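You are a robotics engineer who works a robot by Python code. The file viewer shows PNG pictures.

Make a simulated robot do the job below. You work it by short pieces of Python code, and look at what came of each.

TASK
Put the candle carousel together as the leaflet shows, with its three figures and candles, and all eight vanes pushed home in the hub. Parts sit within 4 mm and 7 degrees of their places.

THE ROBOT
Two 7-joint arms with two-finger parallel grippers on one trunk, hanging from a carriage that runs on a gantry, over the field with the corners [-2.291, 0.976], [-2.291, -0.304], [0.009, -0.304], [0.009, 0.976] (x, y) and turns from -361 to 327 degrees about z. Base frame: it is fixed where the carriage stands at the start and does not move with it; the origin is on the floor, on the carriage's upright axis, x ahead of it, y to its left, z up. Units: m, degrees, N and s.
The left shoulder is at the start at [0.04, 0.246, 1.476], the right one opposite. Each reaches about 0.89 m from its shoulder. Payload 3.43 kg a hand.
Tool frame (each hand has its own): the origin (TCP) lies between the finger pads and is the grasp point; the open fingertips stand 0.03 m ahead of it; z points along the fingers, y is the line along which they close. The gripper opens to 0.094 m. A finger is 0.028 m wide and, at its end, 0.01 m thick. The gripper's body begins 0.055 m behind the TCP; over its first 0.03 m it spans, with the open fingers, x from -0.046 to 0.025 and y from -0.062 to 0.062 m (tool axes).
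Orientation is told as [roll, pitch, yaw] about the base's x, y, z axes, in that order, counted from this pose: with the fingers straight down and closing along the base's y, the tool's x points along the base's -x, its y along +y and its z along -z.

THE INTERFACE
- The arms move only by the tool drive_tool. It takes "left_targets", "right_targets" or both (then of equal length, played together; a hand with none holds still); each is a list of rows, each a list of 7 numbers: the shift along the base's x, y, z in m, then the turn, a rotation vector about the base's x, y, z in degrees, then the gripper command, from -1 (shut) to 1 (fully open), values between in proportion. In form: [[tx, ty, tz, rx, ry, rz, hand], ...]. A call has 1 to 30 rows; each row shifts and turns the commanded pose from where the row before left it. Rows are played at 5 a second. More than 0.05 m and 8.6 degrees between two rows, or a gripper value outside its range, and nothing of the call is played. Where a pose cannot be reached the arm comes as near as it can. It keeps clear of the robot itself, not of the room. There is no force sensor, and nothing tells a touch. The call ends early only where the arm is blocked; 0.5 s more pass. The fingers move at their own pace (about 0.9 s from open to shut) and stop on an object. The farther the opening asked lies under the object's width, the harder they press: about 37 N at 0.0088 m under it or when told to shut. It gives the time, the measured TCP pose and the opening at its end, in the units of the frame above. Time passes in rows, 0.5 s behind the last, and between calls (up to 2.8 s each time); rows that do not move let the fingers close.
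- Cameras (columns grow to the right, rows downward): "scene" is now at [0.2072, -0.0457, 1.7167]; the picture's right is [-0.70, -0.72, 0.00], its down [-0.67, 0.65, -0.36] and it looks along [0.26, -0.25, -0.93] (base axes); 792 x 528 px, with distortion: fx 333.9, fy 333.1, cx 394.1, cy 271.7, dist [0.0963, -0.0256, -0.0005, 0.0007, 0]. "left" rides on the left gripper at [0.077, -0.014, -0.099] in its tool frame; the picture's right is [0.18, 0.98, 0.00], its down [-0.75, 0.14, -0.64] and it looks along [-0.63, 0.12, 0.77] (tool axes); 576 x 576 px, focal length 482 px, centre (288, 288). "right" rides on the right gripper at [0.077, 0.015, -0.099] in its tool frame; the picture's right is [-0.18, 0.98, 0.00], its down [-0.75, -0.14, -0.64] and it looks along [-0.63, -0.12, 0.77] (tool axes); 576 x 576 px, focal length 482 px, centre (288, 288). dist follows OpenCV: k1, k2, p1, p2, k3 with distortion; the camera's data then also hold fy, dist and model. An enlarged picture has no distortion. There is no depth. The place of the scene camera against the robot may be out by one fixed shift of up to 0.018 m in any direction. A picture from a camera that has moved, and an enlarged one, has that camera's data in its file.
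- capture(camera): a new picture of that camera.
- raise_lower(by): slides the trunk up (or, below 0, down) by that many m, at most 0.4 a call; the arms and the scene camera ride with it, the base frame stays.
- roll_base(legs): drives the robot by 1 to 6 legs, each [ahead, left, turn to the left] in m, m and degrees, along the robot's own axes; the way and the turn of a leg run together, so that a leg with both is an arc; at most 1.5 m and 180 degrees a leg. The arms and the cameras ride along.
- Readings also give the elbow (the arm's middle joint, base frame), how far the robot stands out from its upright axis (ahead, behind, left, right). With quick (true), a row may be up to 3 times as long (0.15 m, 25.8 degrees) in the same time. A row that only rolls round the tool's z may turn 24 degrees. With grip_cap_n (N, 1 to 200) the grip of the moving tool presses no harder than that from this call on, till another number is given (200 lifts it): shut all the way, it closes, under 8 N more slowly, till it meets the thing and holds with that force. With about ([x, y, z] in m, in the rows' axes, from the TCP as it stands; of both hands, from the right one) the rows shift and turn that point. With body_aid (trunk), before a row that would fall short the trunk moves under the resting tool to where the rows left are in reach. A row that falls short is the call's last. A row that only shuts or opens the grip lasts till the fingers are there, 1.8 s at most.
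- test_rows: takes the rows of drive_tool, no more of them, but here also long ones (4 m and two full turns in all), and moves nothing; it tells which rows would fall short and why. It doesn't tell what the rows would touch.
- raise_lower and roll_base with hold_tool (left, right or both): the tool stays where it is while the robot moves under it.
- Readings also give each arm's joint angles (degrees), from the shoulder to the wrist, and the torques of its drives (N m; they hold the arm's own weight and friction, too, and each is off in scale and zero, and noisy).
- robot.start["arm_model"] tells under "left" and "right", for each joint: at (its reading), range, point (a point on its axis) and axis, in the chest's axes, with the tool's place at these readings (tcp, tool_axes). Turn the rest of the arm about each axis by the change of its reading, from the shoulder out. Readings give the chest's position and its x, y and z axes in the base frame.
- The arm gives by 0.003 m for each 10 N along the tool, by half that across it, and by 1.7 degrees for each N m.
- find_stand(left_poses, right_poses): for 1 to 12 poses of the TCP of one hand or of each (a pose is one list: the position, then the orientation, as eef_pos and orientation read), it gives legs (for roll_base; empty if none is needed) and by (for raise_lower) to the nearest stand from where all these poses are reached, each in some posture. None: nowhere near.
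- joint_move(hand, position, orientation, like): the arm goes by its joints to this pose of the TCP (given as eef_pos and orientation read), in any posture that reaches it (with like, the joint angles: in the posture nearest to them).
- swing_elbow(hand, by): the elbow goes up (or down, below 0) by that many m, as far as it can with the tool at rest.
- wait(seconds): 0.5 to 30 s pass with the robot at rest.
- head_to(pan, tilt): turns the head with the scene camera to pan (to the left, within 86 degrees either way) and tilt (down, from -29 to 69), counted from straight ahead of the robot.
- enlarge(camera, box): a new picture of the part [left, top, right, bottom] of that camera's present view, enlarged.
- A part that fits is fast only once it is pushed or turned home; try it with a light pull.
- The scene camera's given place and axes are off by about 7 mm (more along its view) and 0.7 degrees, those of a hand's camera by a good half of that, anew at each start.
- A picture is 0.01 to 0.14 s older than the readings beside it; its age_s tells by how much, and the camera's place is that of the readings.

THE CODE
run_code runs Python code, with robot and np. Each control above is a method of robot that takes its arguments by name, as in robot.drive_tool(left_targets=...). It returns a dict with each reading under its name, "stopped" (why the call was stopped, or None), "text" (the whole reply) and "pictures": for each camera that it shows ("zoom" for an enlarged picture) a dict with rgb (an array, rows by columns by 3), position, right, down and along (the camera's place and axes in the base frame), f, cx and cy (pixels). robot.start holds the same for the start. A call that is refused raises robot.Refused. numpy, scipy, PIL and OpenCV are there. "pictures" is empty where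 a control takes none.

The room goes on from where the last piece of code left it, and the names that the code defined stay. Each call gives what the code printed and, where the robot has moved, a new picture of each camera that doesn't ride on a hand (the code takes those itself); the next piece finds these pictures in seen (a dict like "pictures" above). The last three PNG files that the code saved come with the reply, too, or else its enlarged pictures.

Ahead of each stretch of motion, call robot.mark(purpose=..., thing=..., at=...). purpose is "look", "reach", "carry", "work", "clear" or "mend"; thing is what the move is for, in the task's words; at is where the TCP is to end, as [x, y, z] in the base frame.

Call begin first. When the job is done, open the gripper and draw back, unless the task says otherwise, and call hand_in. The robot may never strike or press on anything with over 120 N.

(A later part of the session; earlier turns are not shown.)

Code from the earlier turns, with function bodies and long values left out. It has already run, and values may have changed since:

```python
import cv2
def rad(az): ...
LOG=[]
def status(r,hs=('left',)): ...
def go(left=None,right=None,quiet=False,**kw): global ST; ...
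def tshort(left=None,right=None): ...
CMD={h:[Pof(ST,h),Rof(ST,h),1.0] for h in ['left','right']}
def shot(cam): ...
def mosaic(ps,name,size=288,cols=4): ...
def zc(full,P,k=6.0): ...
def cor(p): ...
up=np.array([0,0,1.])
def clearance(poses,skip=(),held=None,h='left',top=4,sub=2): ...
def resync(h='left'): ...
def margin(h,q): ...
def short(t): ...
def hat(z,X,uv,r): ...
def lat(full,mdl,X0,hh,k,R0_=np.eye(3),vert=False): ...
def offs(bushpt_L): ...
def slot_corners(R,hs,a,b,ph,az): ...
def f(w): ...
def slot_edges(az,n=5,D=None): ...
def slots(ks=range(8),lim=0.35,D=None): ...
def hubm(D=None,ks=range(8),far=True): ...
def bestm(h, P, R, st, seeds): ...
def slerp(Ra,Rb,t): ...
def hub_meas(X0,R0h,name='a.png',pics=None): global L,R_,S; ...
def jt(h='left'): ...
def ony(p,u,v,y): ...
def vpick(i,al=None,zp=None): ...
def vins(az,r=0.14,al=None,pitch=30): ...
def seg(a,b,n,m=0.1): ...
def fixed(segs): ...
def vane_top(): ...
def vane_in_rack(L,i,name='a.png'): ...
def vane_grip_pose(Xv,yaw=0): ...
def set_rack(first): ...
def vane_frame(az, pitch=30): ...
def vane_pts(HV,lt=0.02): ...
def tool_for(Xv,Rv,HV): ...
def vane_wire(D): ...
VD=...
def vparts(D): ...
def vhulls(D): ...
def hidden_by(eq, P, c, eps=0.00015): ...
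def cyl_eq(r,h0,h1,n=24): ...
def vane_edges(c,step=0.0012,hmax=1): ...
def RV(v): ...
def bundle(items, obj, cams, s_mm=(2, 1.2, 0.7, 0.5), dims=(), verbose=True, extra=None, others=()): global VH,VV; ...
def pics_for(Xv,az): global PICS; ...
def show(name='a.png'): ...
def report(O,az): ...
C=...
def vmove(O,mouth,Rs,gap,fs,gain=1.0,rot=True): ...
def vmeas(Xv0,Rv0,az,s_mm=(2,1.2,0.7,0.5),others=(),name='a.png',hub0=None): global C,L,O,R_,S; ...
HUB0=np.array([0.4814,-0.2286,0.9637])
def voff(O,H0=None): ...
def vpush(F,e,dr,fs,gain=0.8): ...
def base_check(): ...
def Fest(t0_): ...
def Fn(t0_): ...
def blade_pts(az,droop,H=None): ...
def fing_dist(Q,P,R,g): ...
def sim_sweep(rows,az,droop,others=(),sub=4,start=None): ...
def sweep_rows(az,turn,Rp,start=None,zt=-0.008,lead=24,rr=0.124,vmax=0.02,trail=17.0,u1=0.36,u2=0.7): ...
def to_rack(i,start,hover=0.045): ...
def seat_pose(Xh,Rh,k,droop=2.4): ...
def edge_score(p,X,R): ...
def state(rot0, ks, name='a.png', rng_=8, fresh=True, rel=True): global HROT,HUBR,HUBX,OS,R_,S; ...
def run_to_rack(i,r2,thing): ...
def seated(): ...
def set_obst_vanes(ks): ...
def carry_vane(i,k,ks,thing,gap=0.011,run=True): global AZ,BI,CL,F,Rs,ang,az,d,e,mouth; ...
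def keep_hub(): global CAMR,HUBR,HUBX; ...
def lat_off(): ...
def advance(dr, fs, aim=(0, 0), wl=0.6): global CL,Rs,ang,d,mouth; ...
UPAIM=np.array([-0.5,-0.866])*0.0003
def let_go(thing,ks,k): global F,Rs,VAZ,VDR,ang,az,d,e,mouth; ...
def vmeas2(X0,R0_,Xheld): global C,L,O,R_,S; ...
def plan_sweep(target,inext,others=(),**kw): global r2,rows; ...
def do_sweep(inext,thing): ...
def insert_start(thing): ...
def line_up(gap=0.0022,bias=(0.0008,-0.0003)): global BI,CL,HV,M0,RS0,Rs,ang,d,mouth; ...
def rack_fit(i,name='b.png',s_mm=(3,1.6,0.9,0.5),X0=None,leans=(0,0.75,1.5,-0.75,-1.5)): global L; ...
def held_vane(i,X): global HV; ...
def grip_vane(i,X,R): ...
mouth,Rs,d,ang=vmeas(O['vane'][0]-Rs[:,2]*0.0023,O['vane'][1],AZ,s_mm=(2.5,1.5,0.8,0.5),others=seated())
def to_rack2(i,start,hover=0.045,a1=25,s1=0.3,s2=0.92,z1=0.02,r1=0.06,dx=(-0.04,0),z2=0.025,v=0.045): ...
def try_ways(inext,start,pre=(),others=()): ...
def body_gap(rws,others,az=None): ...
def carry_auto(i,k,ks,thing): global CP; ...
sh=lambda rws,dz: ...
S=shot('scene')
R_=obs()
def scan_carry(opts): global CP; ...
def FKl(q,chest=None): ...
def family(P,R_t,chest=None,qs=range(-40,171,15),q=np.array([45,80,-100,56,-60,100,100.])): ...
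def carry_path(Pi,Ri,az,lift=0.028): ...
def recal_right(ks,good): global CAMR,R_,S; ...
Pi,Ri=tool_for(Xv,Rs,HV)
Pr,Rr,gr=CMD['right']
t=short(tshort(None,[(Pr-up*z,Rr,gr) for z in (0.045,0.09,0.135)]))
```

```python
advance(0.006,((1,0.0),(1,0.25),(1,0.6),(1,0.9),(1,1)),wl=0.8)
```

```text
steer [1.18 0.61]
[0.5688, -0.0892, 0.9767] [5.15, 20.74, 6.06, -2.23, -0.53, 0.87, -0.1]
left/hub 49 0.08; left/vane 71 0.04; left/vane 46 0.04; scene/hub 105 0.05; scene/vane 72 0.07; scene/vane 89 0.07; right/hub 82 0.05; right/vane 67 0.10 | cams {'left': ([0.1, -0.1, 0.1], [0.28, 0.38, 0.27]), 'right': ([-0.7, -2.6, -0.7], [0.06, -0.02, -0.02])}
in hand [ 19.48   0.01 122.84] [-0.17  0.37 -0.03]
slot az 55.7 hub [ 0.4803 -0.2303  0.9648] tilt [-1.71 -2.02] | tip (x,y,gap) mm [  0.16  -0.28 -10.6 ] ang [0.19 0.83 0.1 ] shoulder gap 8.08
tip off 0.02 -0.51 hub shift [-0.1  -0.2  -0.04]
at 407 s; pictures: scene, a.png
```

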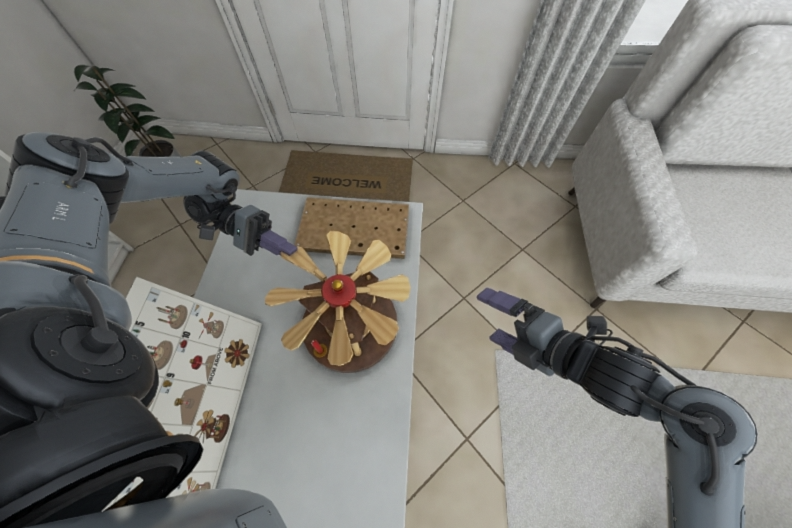

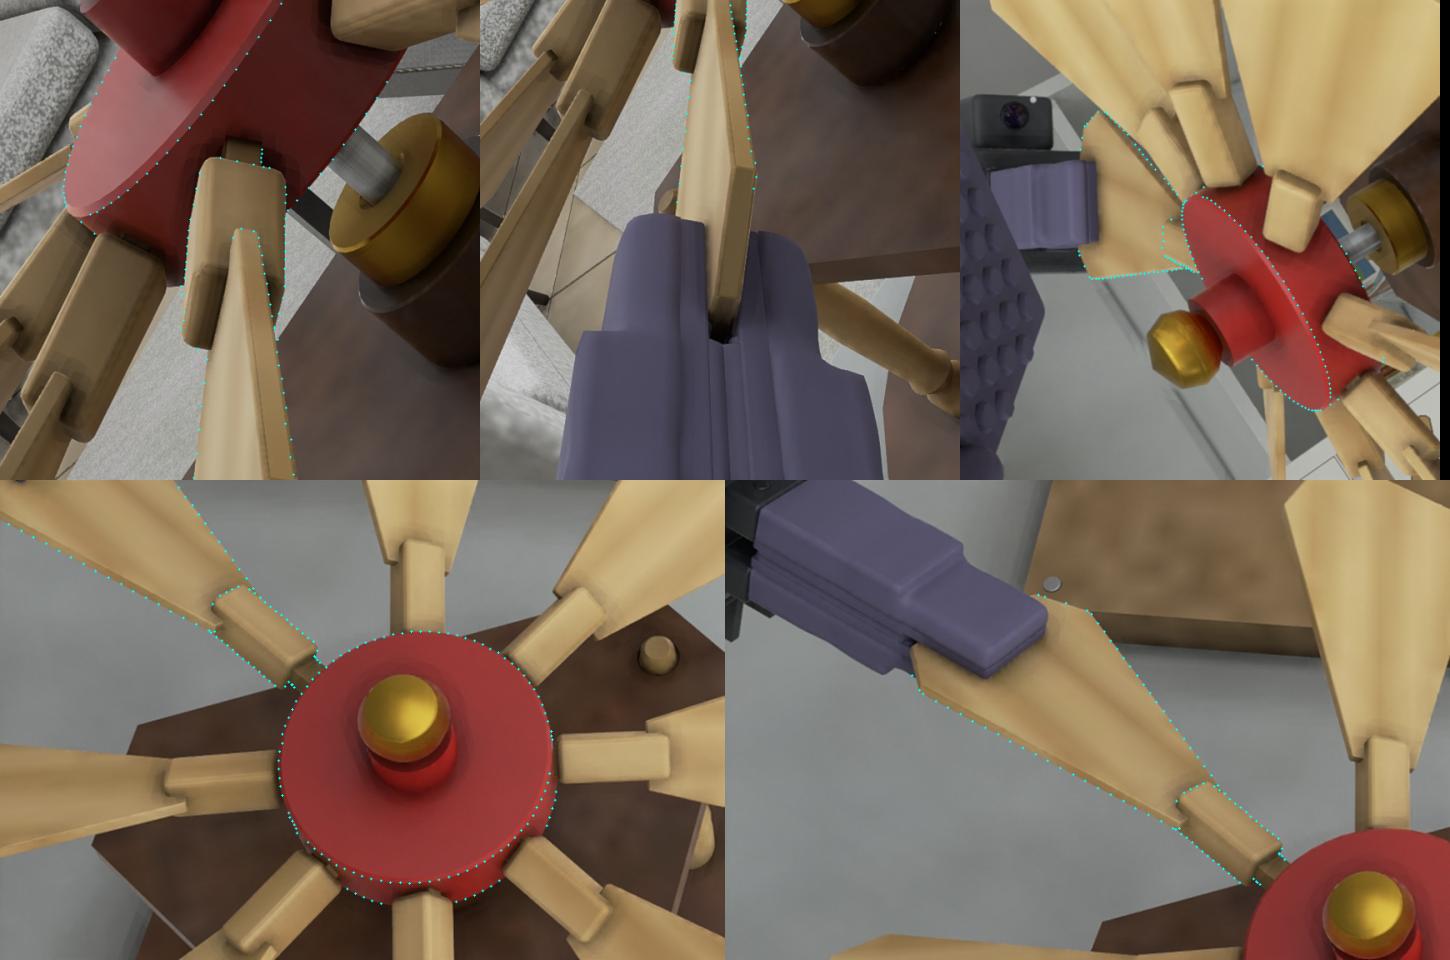

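```python
advance(d[2]+VD['lt']+0.0012,((0.7,0.25),(1,0.6),(1,0.85),(1,0.95),(1,1)),aim=UPAIM,wl=0.8)
```

```text
steer [-0.3   0.08]
[0.5627, -0.0977, 0.9765] [5.13, 21.62, 6.57, -1.55, -0.56, 0.75, -0.09]
left/hub 51 0.05; left/vane 65 0.03; left/vane 45 0.03; scene/hub 109 0.05; scene/vane 62 0.06; scene/vane 78 0.05; right/hub 84 0.05; right/vane 52 0.09 | cams {'left': ([0.9, -1.1, 1.0], [0.43, 0.24, 0.3]), 'right': ([-0.6, -2.6, -0.9], [0.04, -0.01, -0.02])}
in hand [ 19.51  -0.13 122.93] [-0.32  0.54 -0.13]
slot az 55.3 hub [ 0.4795 -0.2312  0.9644] tilt [-1.34 -1.74] | tip (x,y,gap) mm [  0.06  -0.11 -18.54] ang [ 0.33  0.36 -0.12] shoulder gap 0.13
tip off 0.15 0.04 hub shift [-0.03  0.1  -1.21]
at 408 s; pictures: scene, a.png
```

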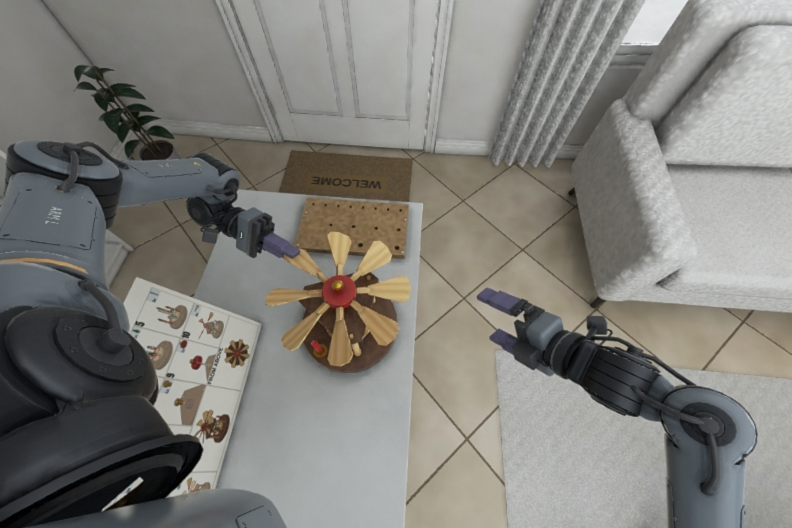

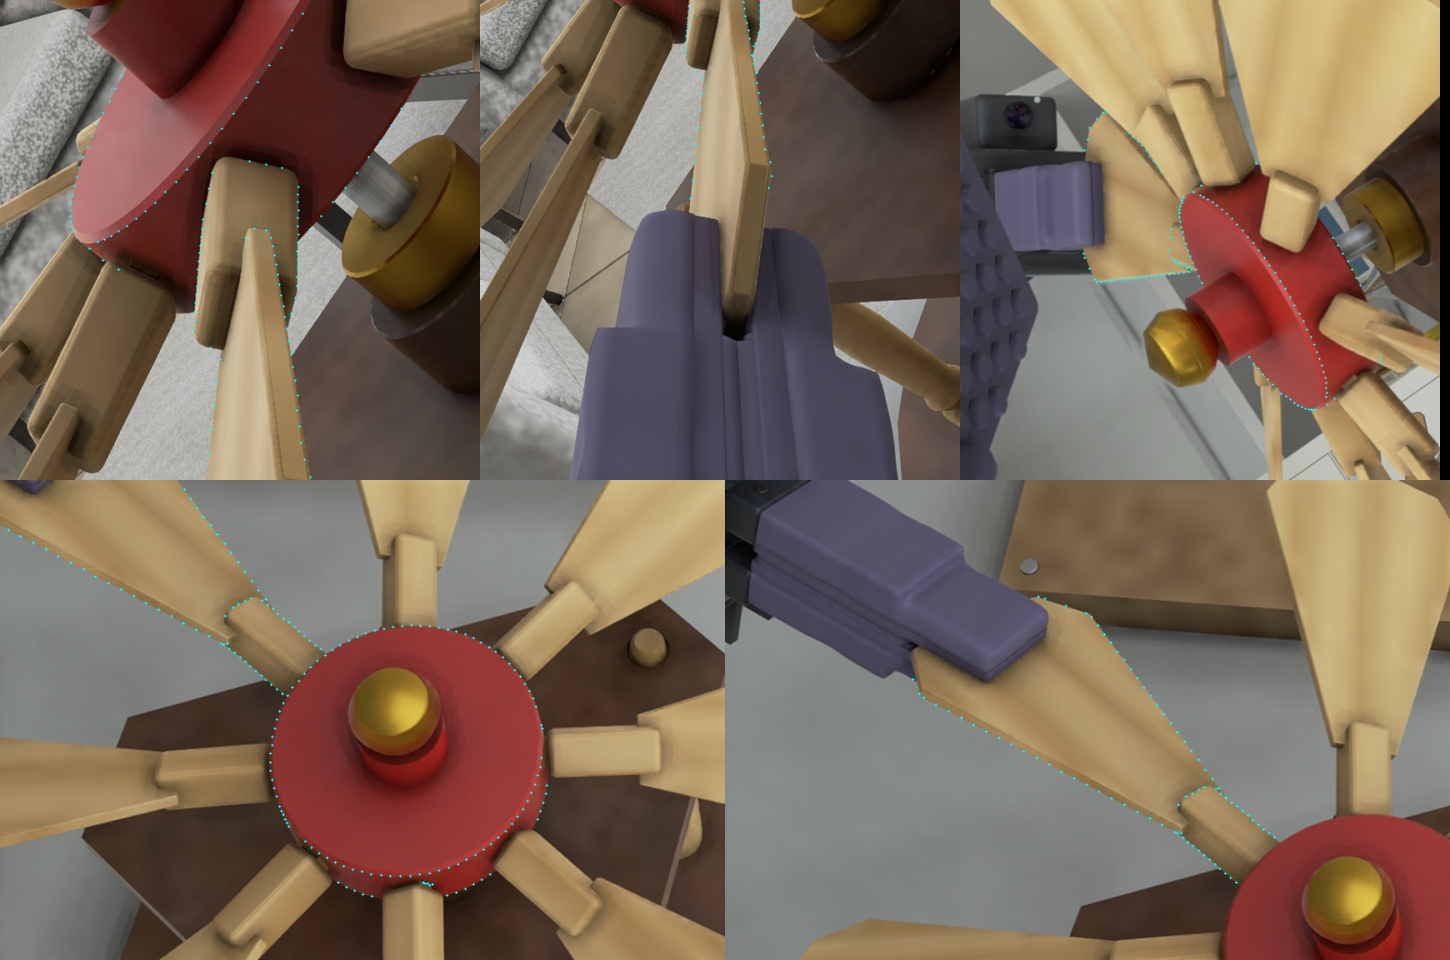

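```python
let_go('eighth vane',list(range(8)),5)
resync('left'); P0,R0c,g0=CMD['left']; r=rad(VAZ)
back=[(P0+r*0.010,R0c,g0),(P0+r*0.030,R0c,g0),(P0+r*0.055+up*0.006,R0c,0.2),(P0+r*0.075+up*0.022,R0c,0.7),(P0+r*0.085+up*0.04,R0c,1),(P0+r*0.088+up*0.048,R0c,1)]
print(short(tshort(back)),sim_sweep(back,VAZ,VDR,others=(45,315),sub=3),clearance(back,held=dict(w=0.0),skip=('table',)+tuple(f'sv{k}' for k in range(8)),top=3))
```

```text
left/hub 52 0.06; left/vane 58 0.02; left/vane 64 0.03; scene/hub 121 0.06; scene/vane 62 0.05; scene/vane 81 0.06; right/hub 88 0.05; right/vane 36 0.05 | cams {'left': ([1.9, -0.0, 0.7], [0.39, 0.43, 0.15]), 'right': ([-0.3, -2.6, -0.9], [0.03, -0.01, -0.02])}
slot az 55.4 hub [ 0.4807 -0.2297  0.9641] tilt [ 0.08 -0.44] | tip (x,y,gap) mm [ -0.33  -0.65 -18.3 ] ang [-2.18  2.31  0.29] shoulder gap 0.34
vane az 54.5 elev -2.73 pitch 30.5 | tip r 15.38 t 0.16 z 1.23 | hub shift [-1.31 -0.05  0.41]
ok (np.float64(54.47375971829939), [(np.float64(54.5), 7), (np.float64(54.5), 7), (np.float64(54.5), 17), (np.float64(54.5), 40), (np.float64(54.5), 57), (np.float64(54.5), 66)], np.float64(0.04723888817488993)) top_C1 54 (finger, row 0); pC 62 (finger, row 0); top_C0 66 (finger, row 0)
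at 409 s; pictures: scene, a.png
```

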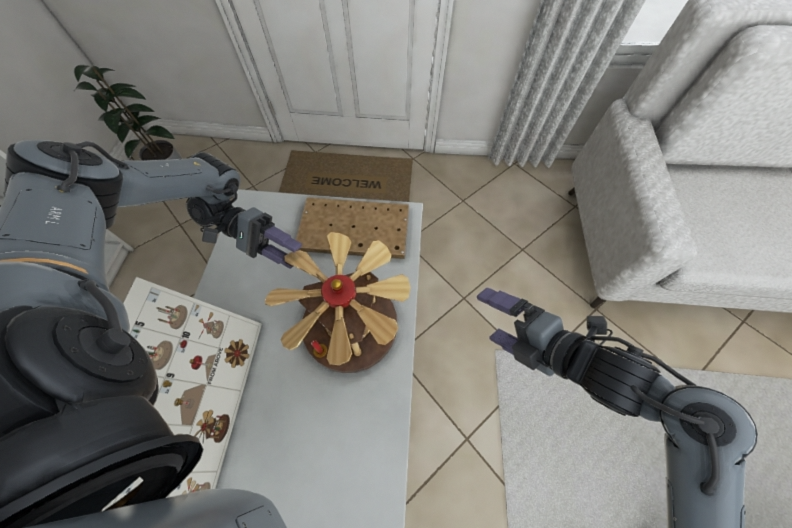

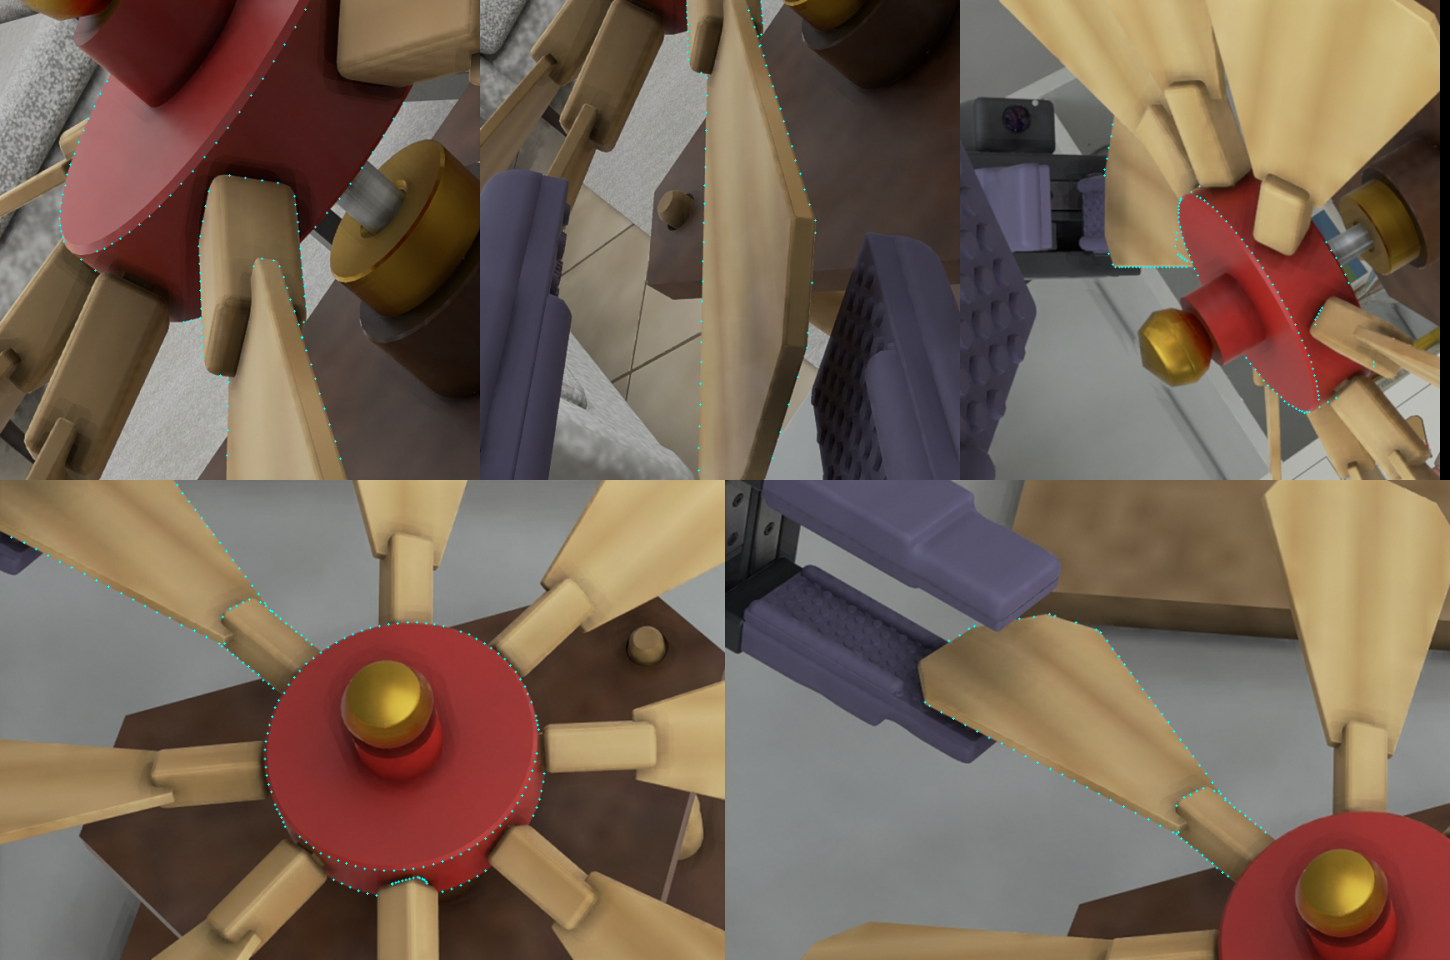

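```python
robot.mark(purpose='clear',thing='eighth vane',at=[float(x) for x in back[-1][0]])
go(back)
CAMR=[C['right'][0].copy(),cv2.Rodrigues(C['right'][1])[0].ravel()]
state(-169.6,list(range(8)),rng_=2)
L=shot('left'); c0=np.array([0.4803,-0.2287,0.84])
mosaic([cor(L),cor(R_),zc(R_,c0,2.0),zc(S,c0,2.4)],'b.png',640,2)
```

```text
left pos [ 0.6141 -0.024   1.0261] ori [-79.5, 27.9, -18.4] open 0.0937 err mm [-0.   1.3  1.6] rot err [ 0.18 -0.14  0.06] q [20.3, 85.1, -74.4, 53.8, -43.1, 105.1, 115.4] elbow [0.4652, 0.0861, 1.3142] chest z 1.3655 t 410.5
hub [ 0.4817 -0.2292  0.9616] rot -170.5 tilt [-0.14 -0.62]
  slot 0 az 189 gap 1.03 [-2.6  2.  -0. ]
  slot 1 az 234 gap 0.81 [-2.3  1.8  0.1]
  slot 2 az 279 gap 0.64 [-2.2  1.8 -0.3]
  slot 3 az 324 gap 0.48 [-2.1  1.9 -0.3]
  slot 4 az 9 gap 0.74 [-2.7  2.3  1.4]
  slot 5 az 54 gap 0.85 [-3.   1.9  0.1]
  slot 6 az 99 gap 0.58 [-3.   2.3  0.4]
  slot 7 az 144 gap 1.03 [-2.8  2.   0.3]
at 411 s; pictures: scene, a.png, b.png
```

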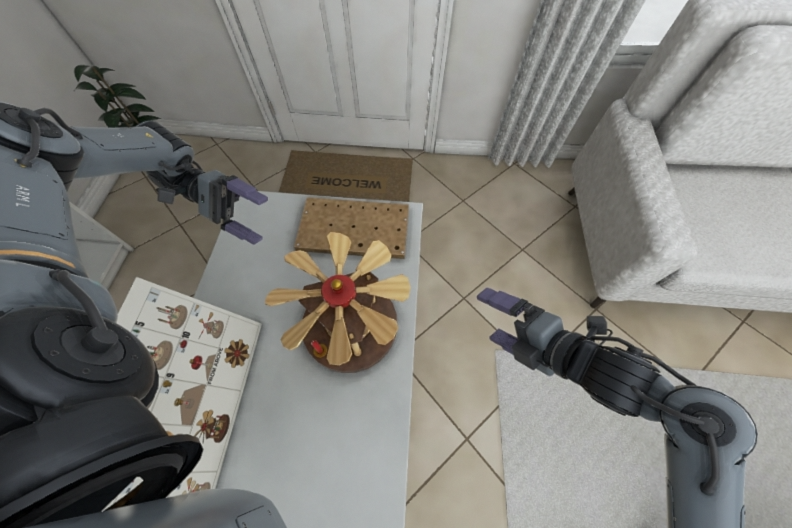

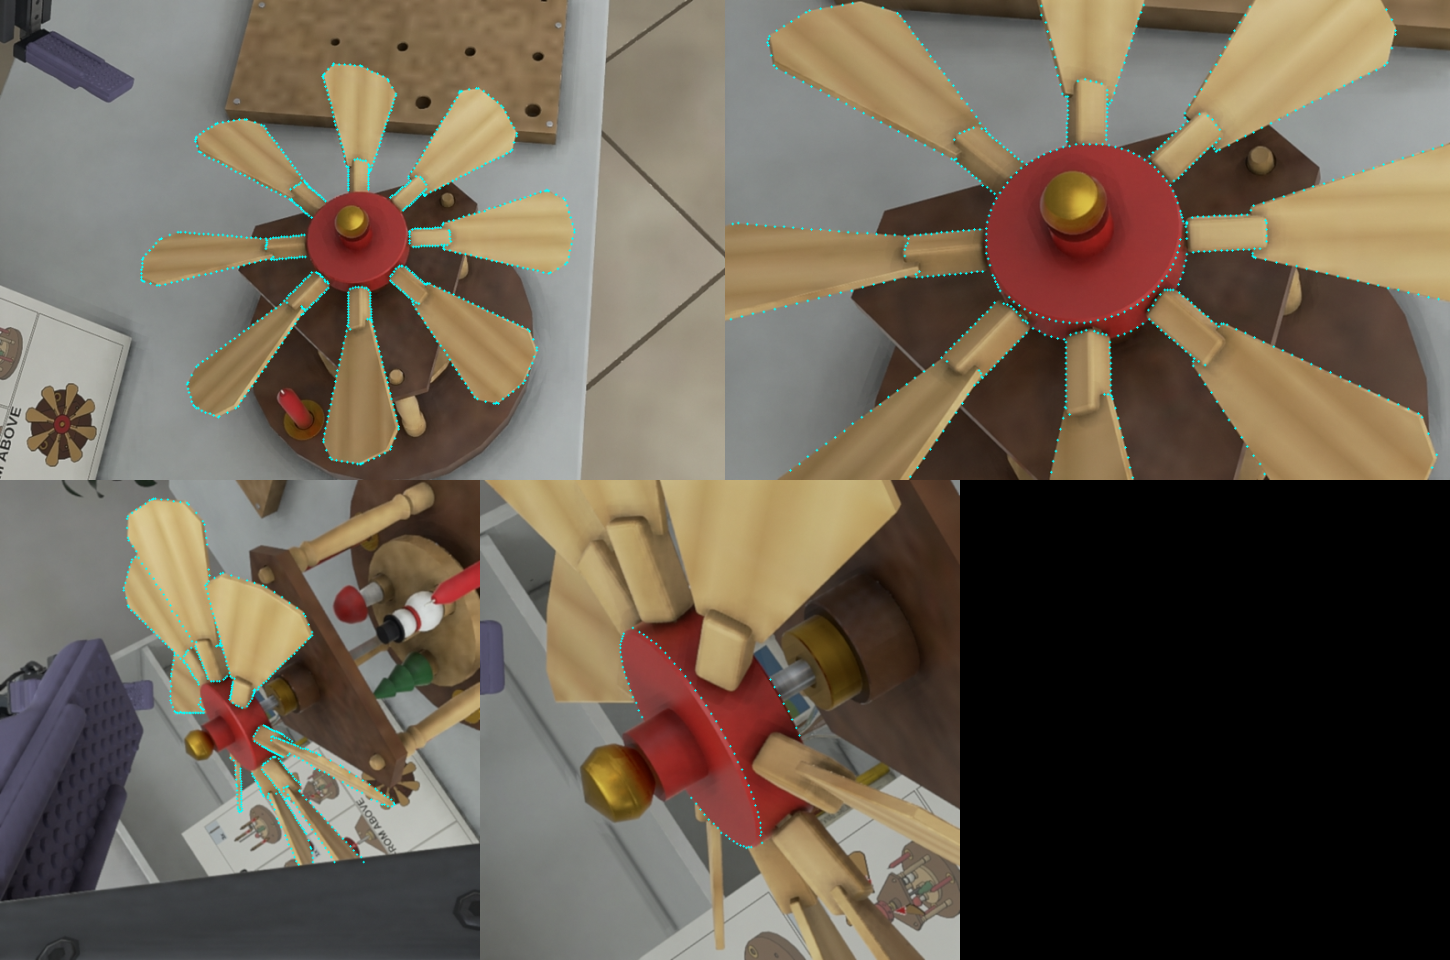

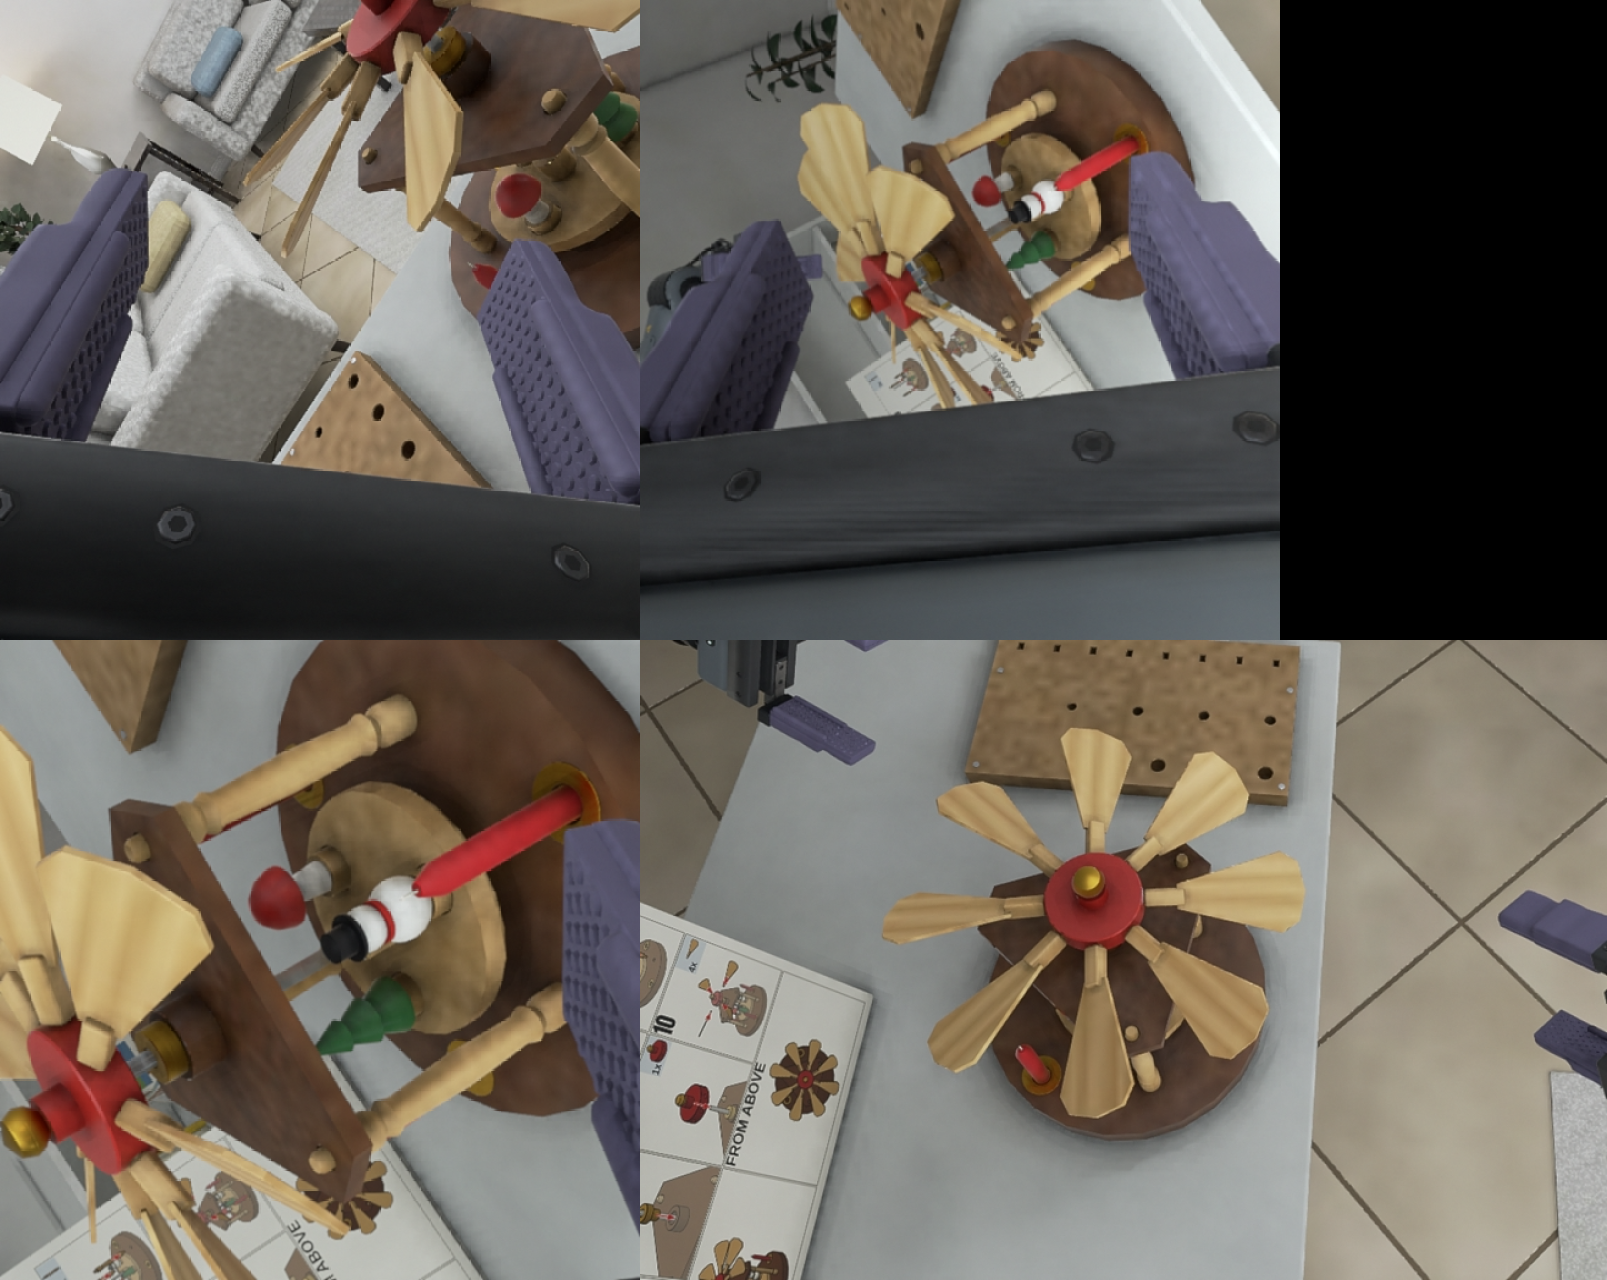

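```python
z1=robot.enlarge(camera='scene',box=[170,300,260,390])['pictures']['zoom']['rgb']
z2=robot.enlarge(camera='scene',box=[150,380,260,490])['pictures']['zoom']['rgb']
from PIL import Image
ims=[np.rot90(z1,-1),np.rot90(z2,-1)]
H=760; ims=[cv2.resize(np.ascontiguousarray(i),(int(i.shape[1]*H/i.shape[0]),H)) for i in ims]
Image.fromarray(np.hstack(ims)).save('a.png')
mosaic([zc(L,np.array([0.4803,-0.2287,0.93]),3),zc(R_,np.array([0.4803,-0.2287,0.79]),3),zc(S,HUB0,10)],'b.png',520,3)
```

```text
at 411 s; pictures: a.png, b.png
```

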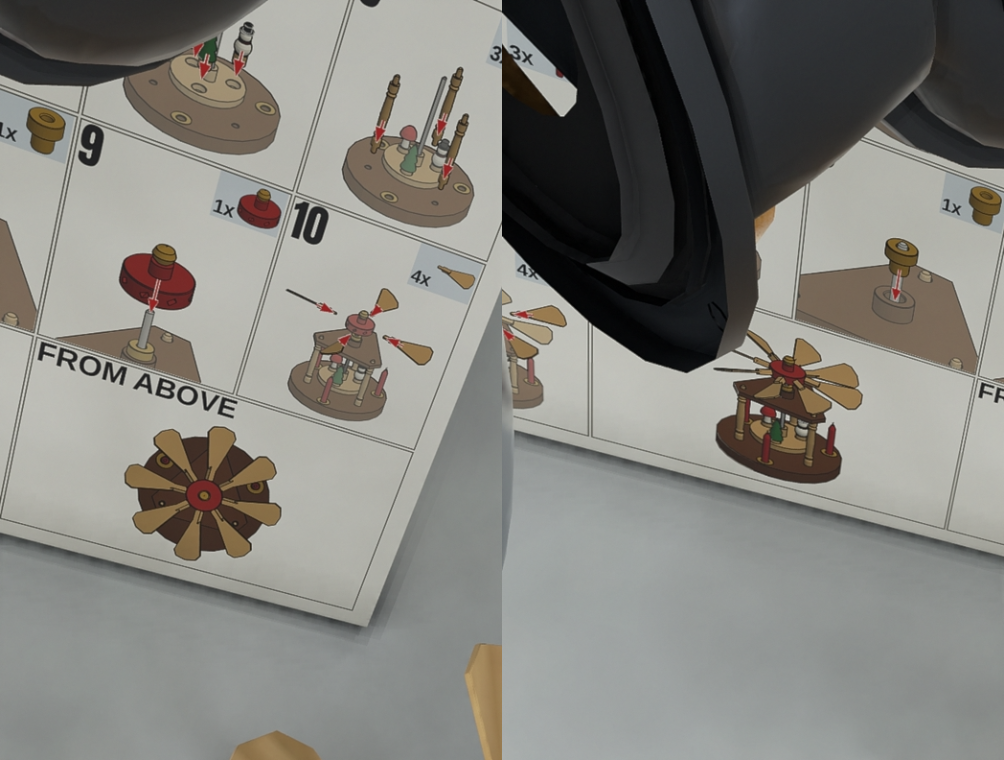

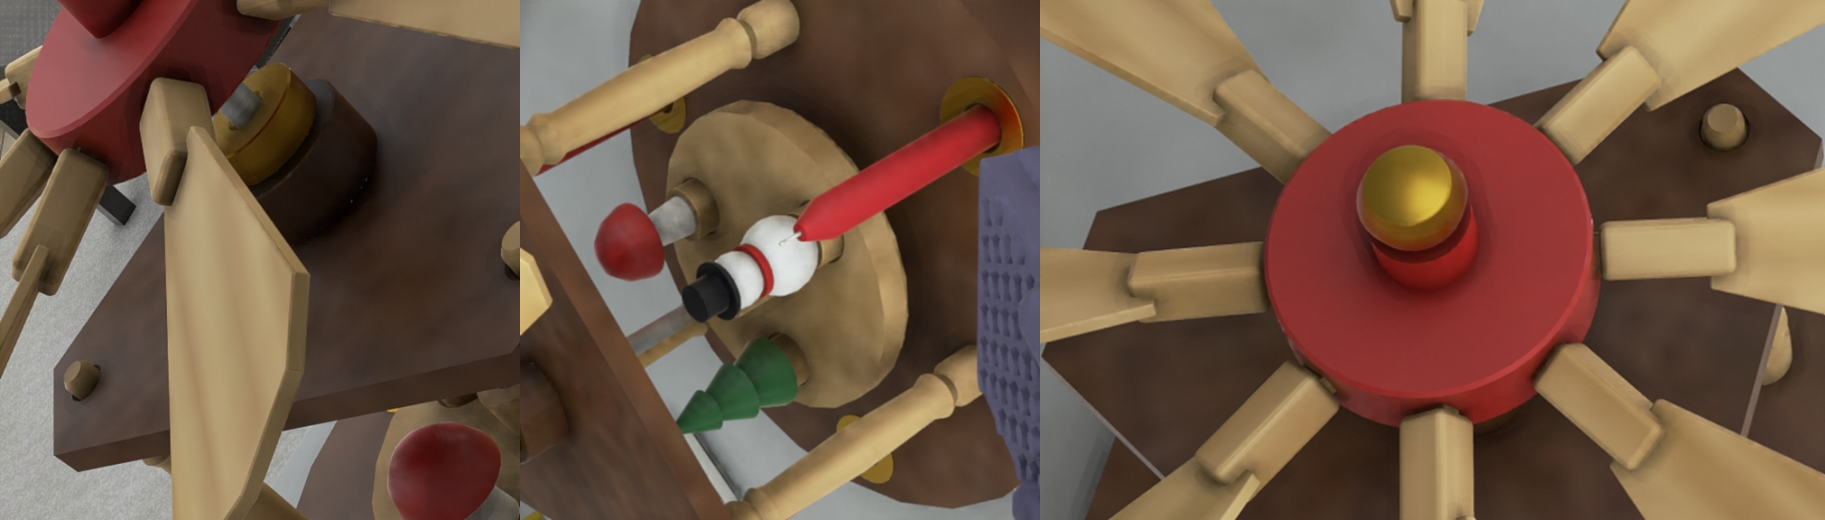

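Request:
hand_in()

```text
Handed in.
```

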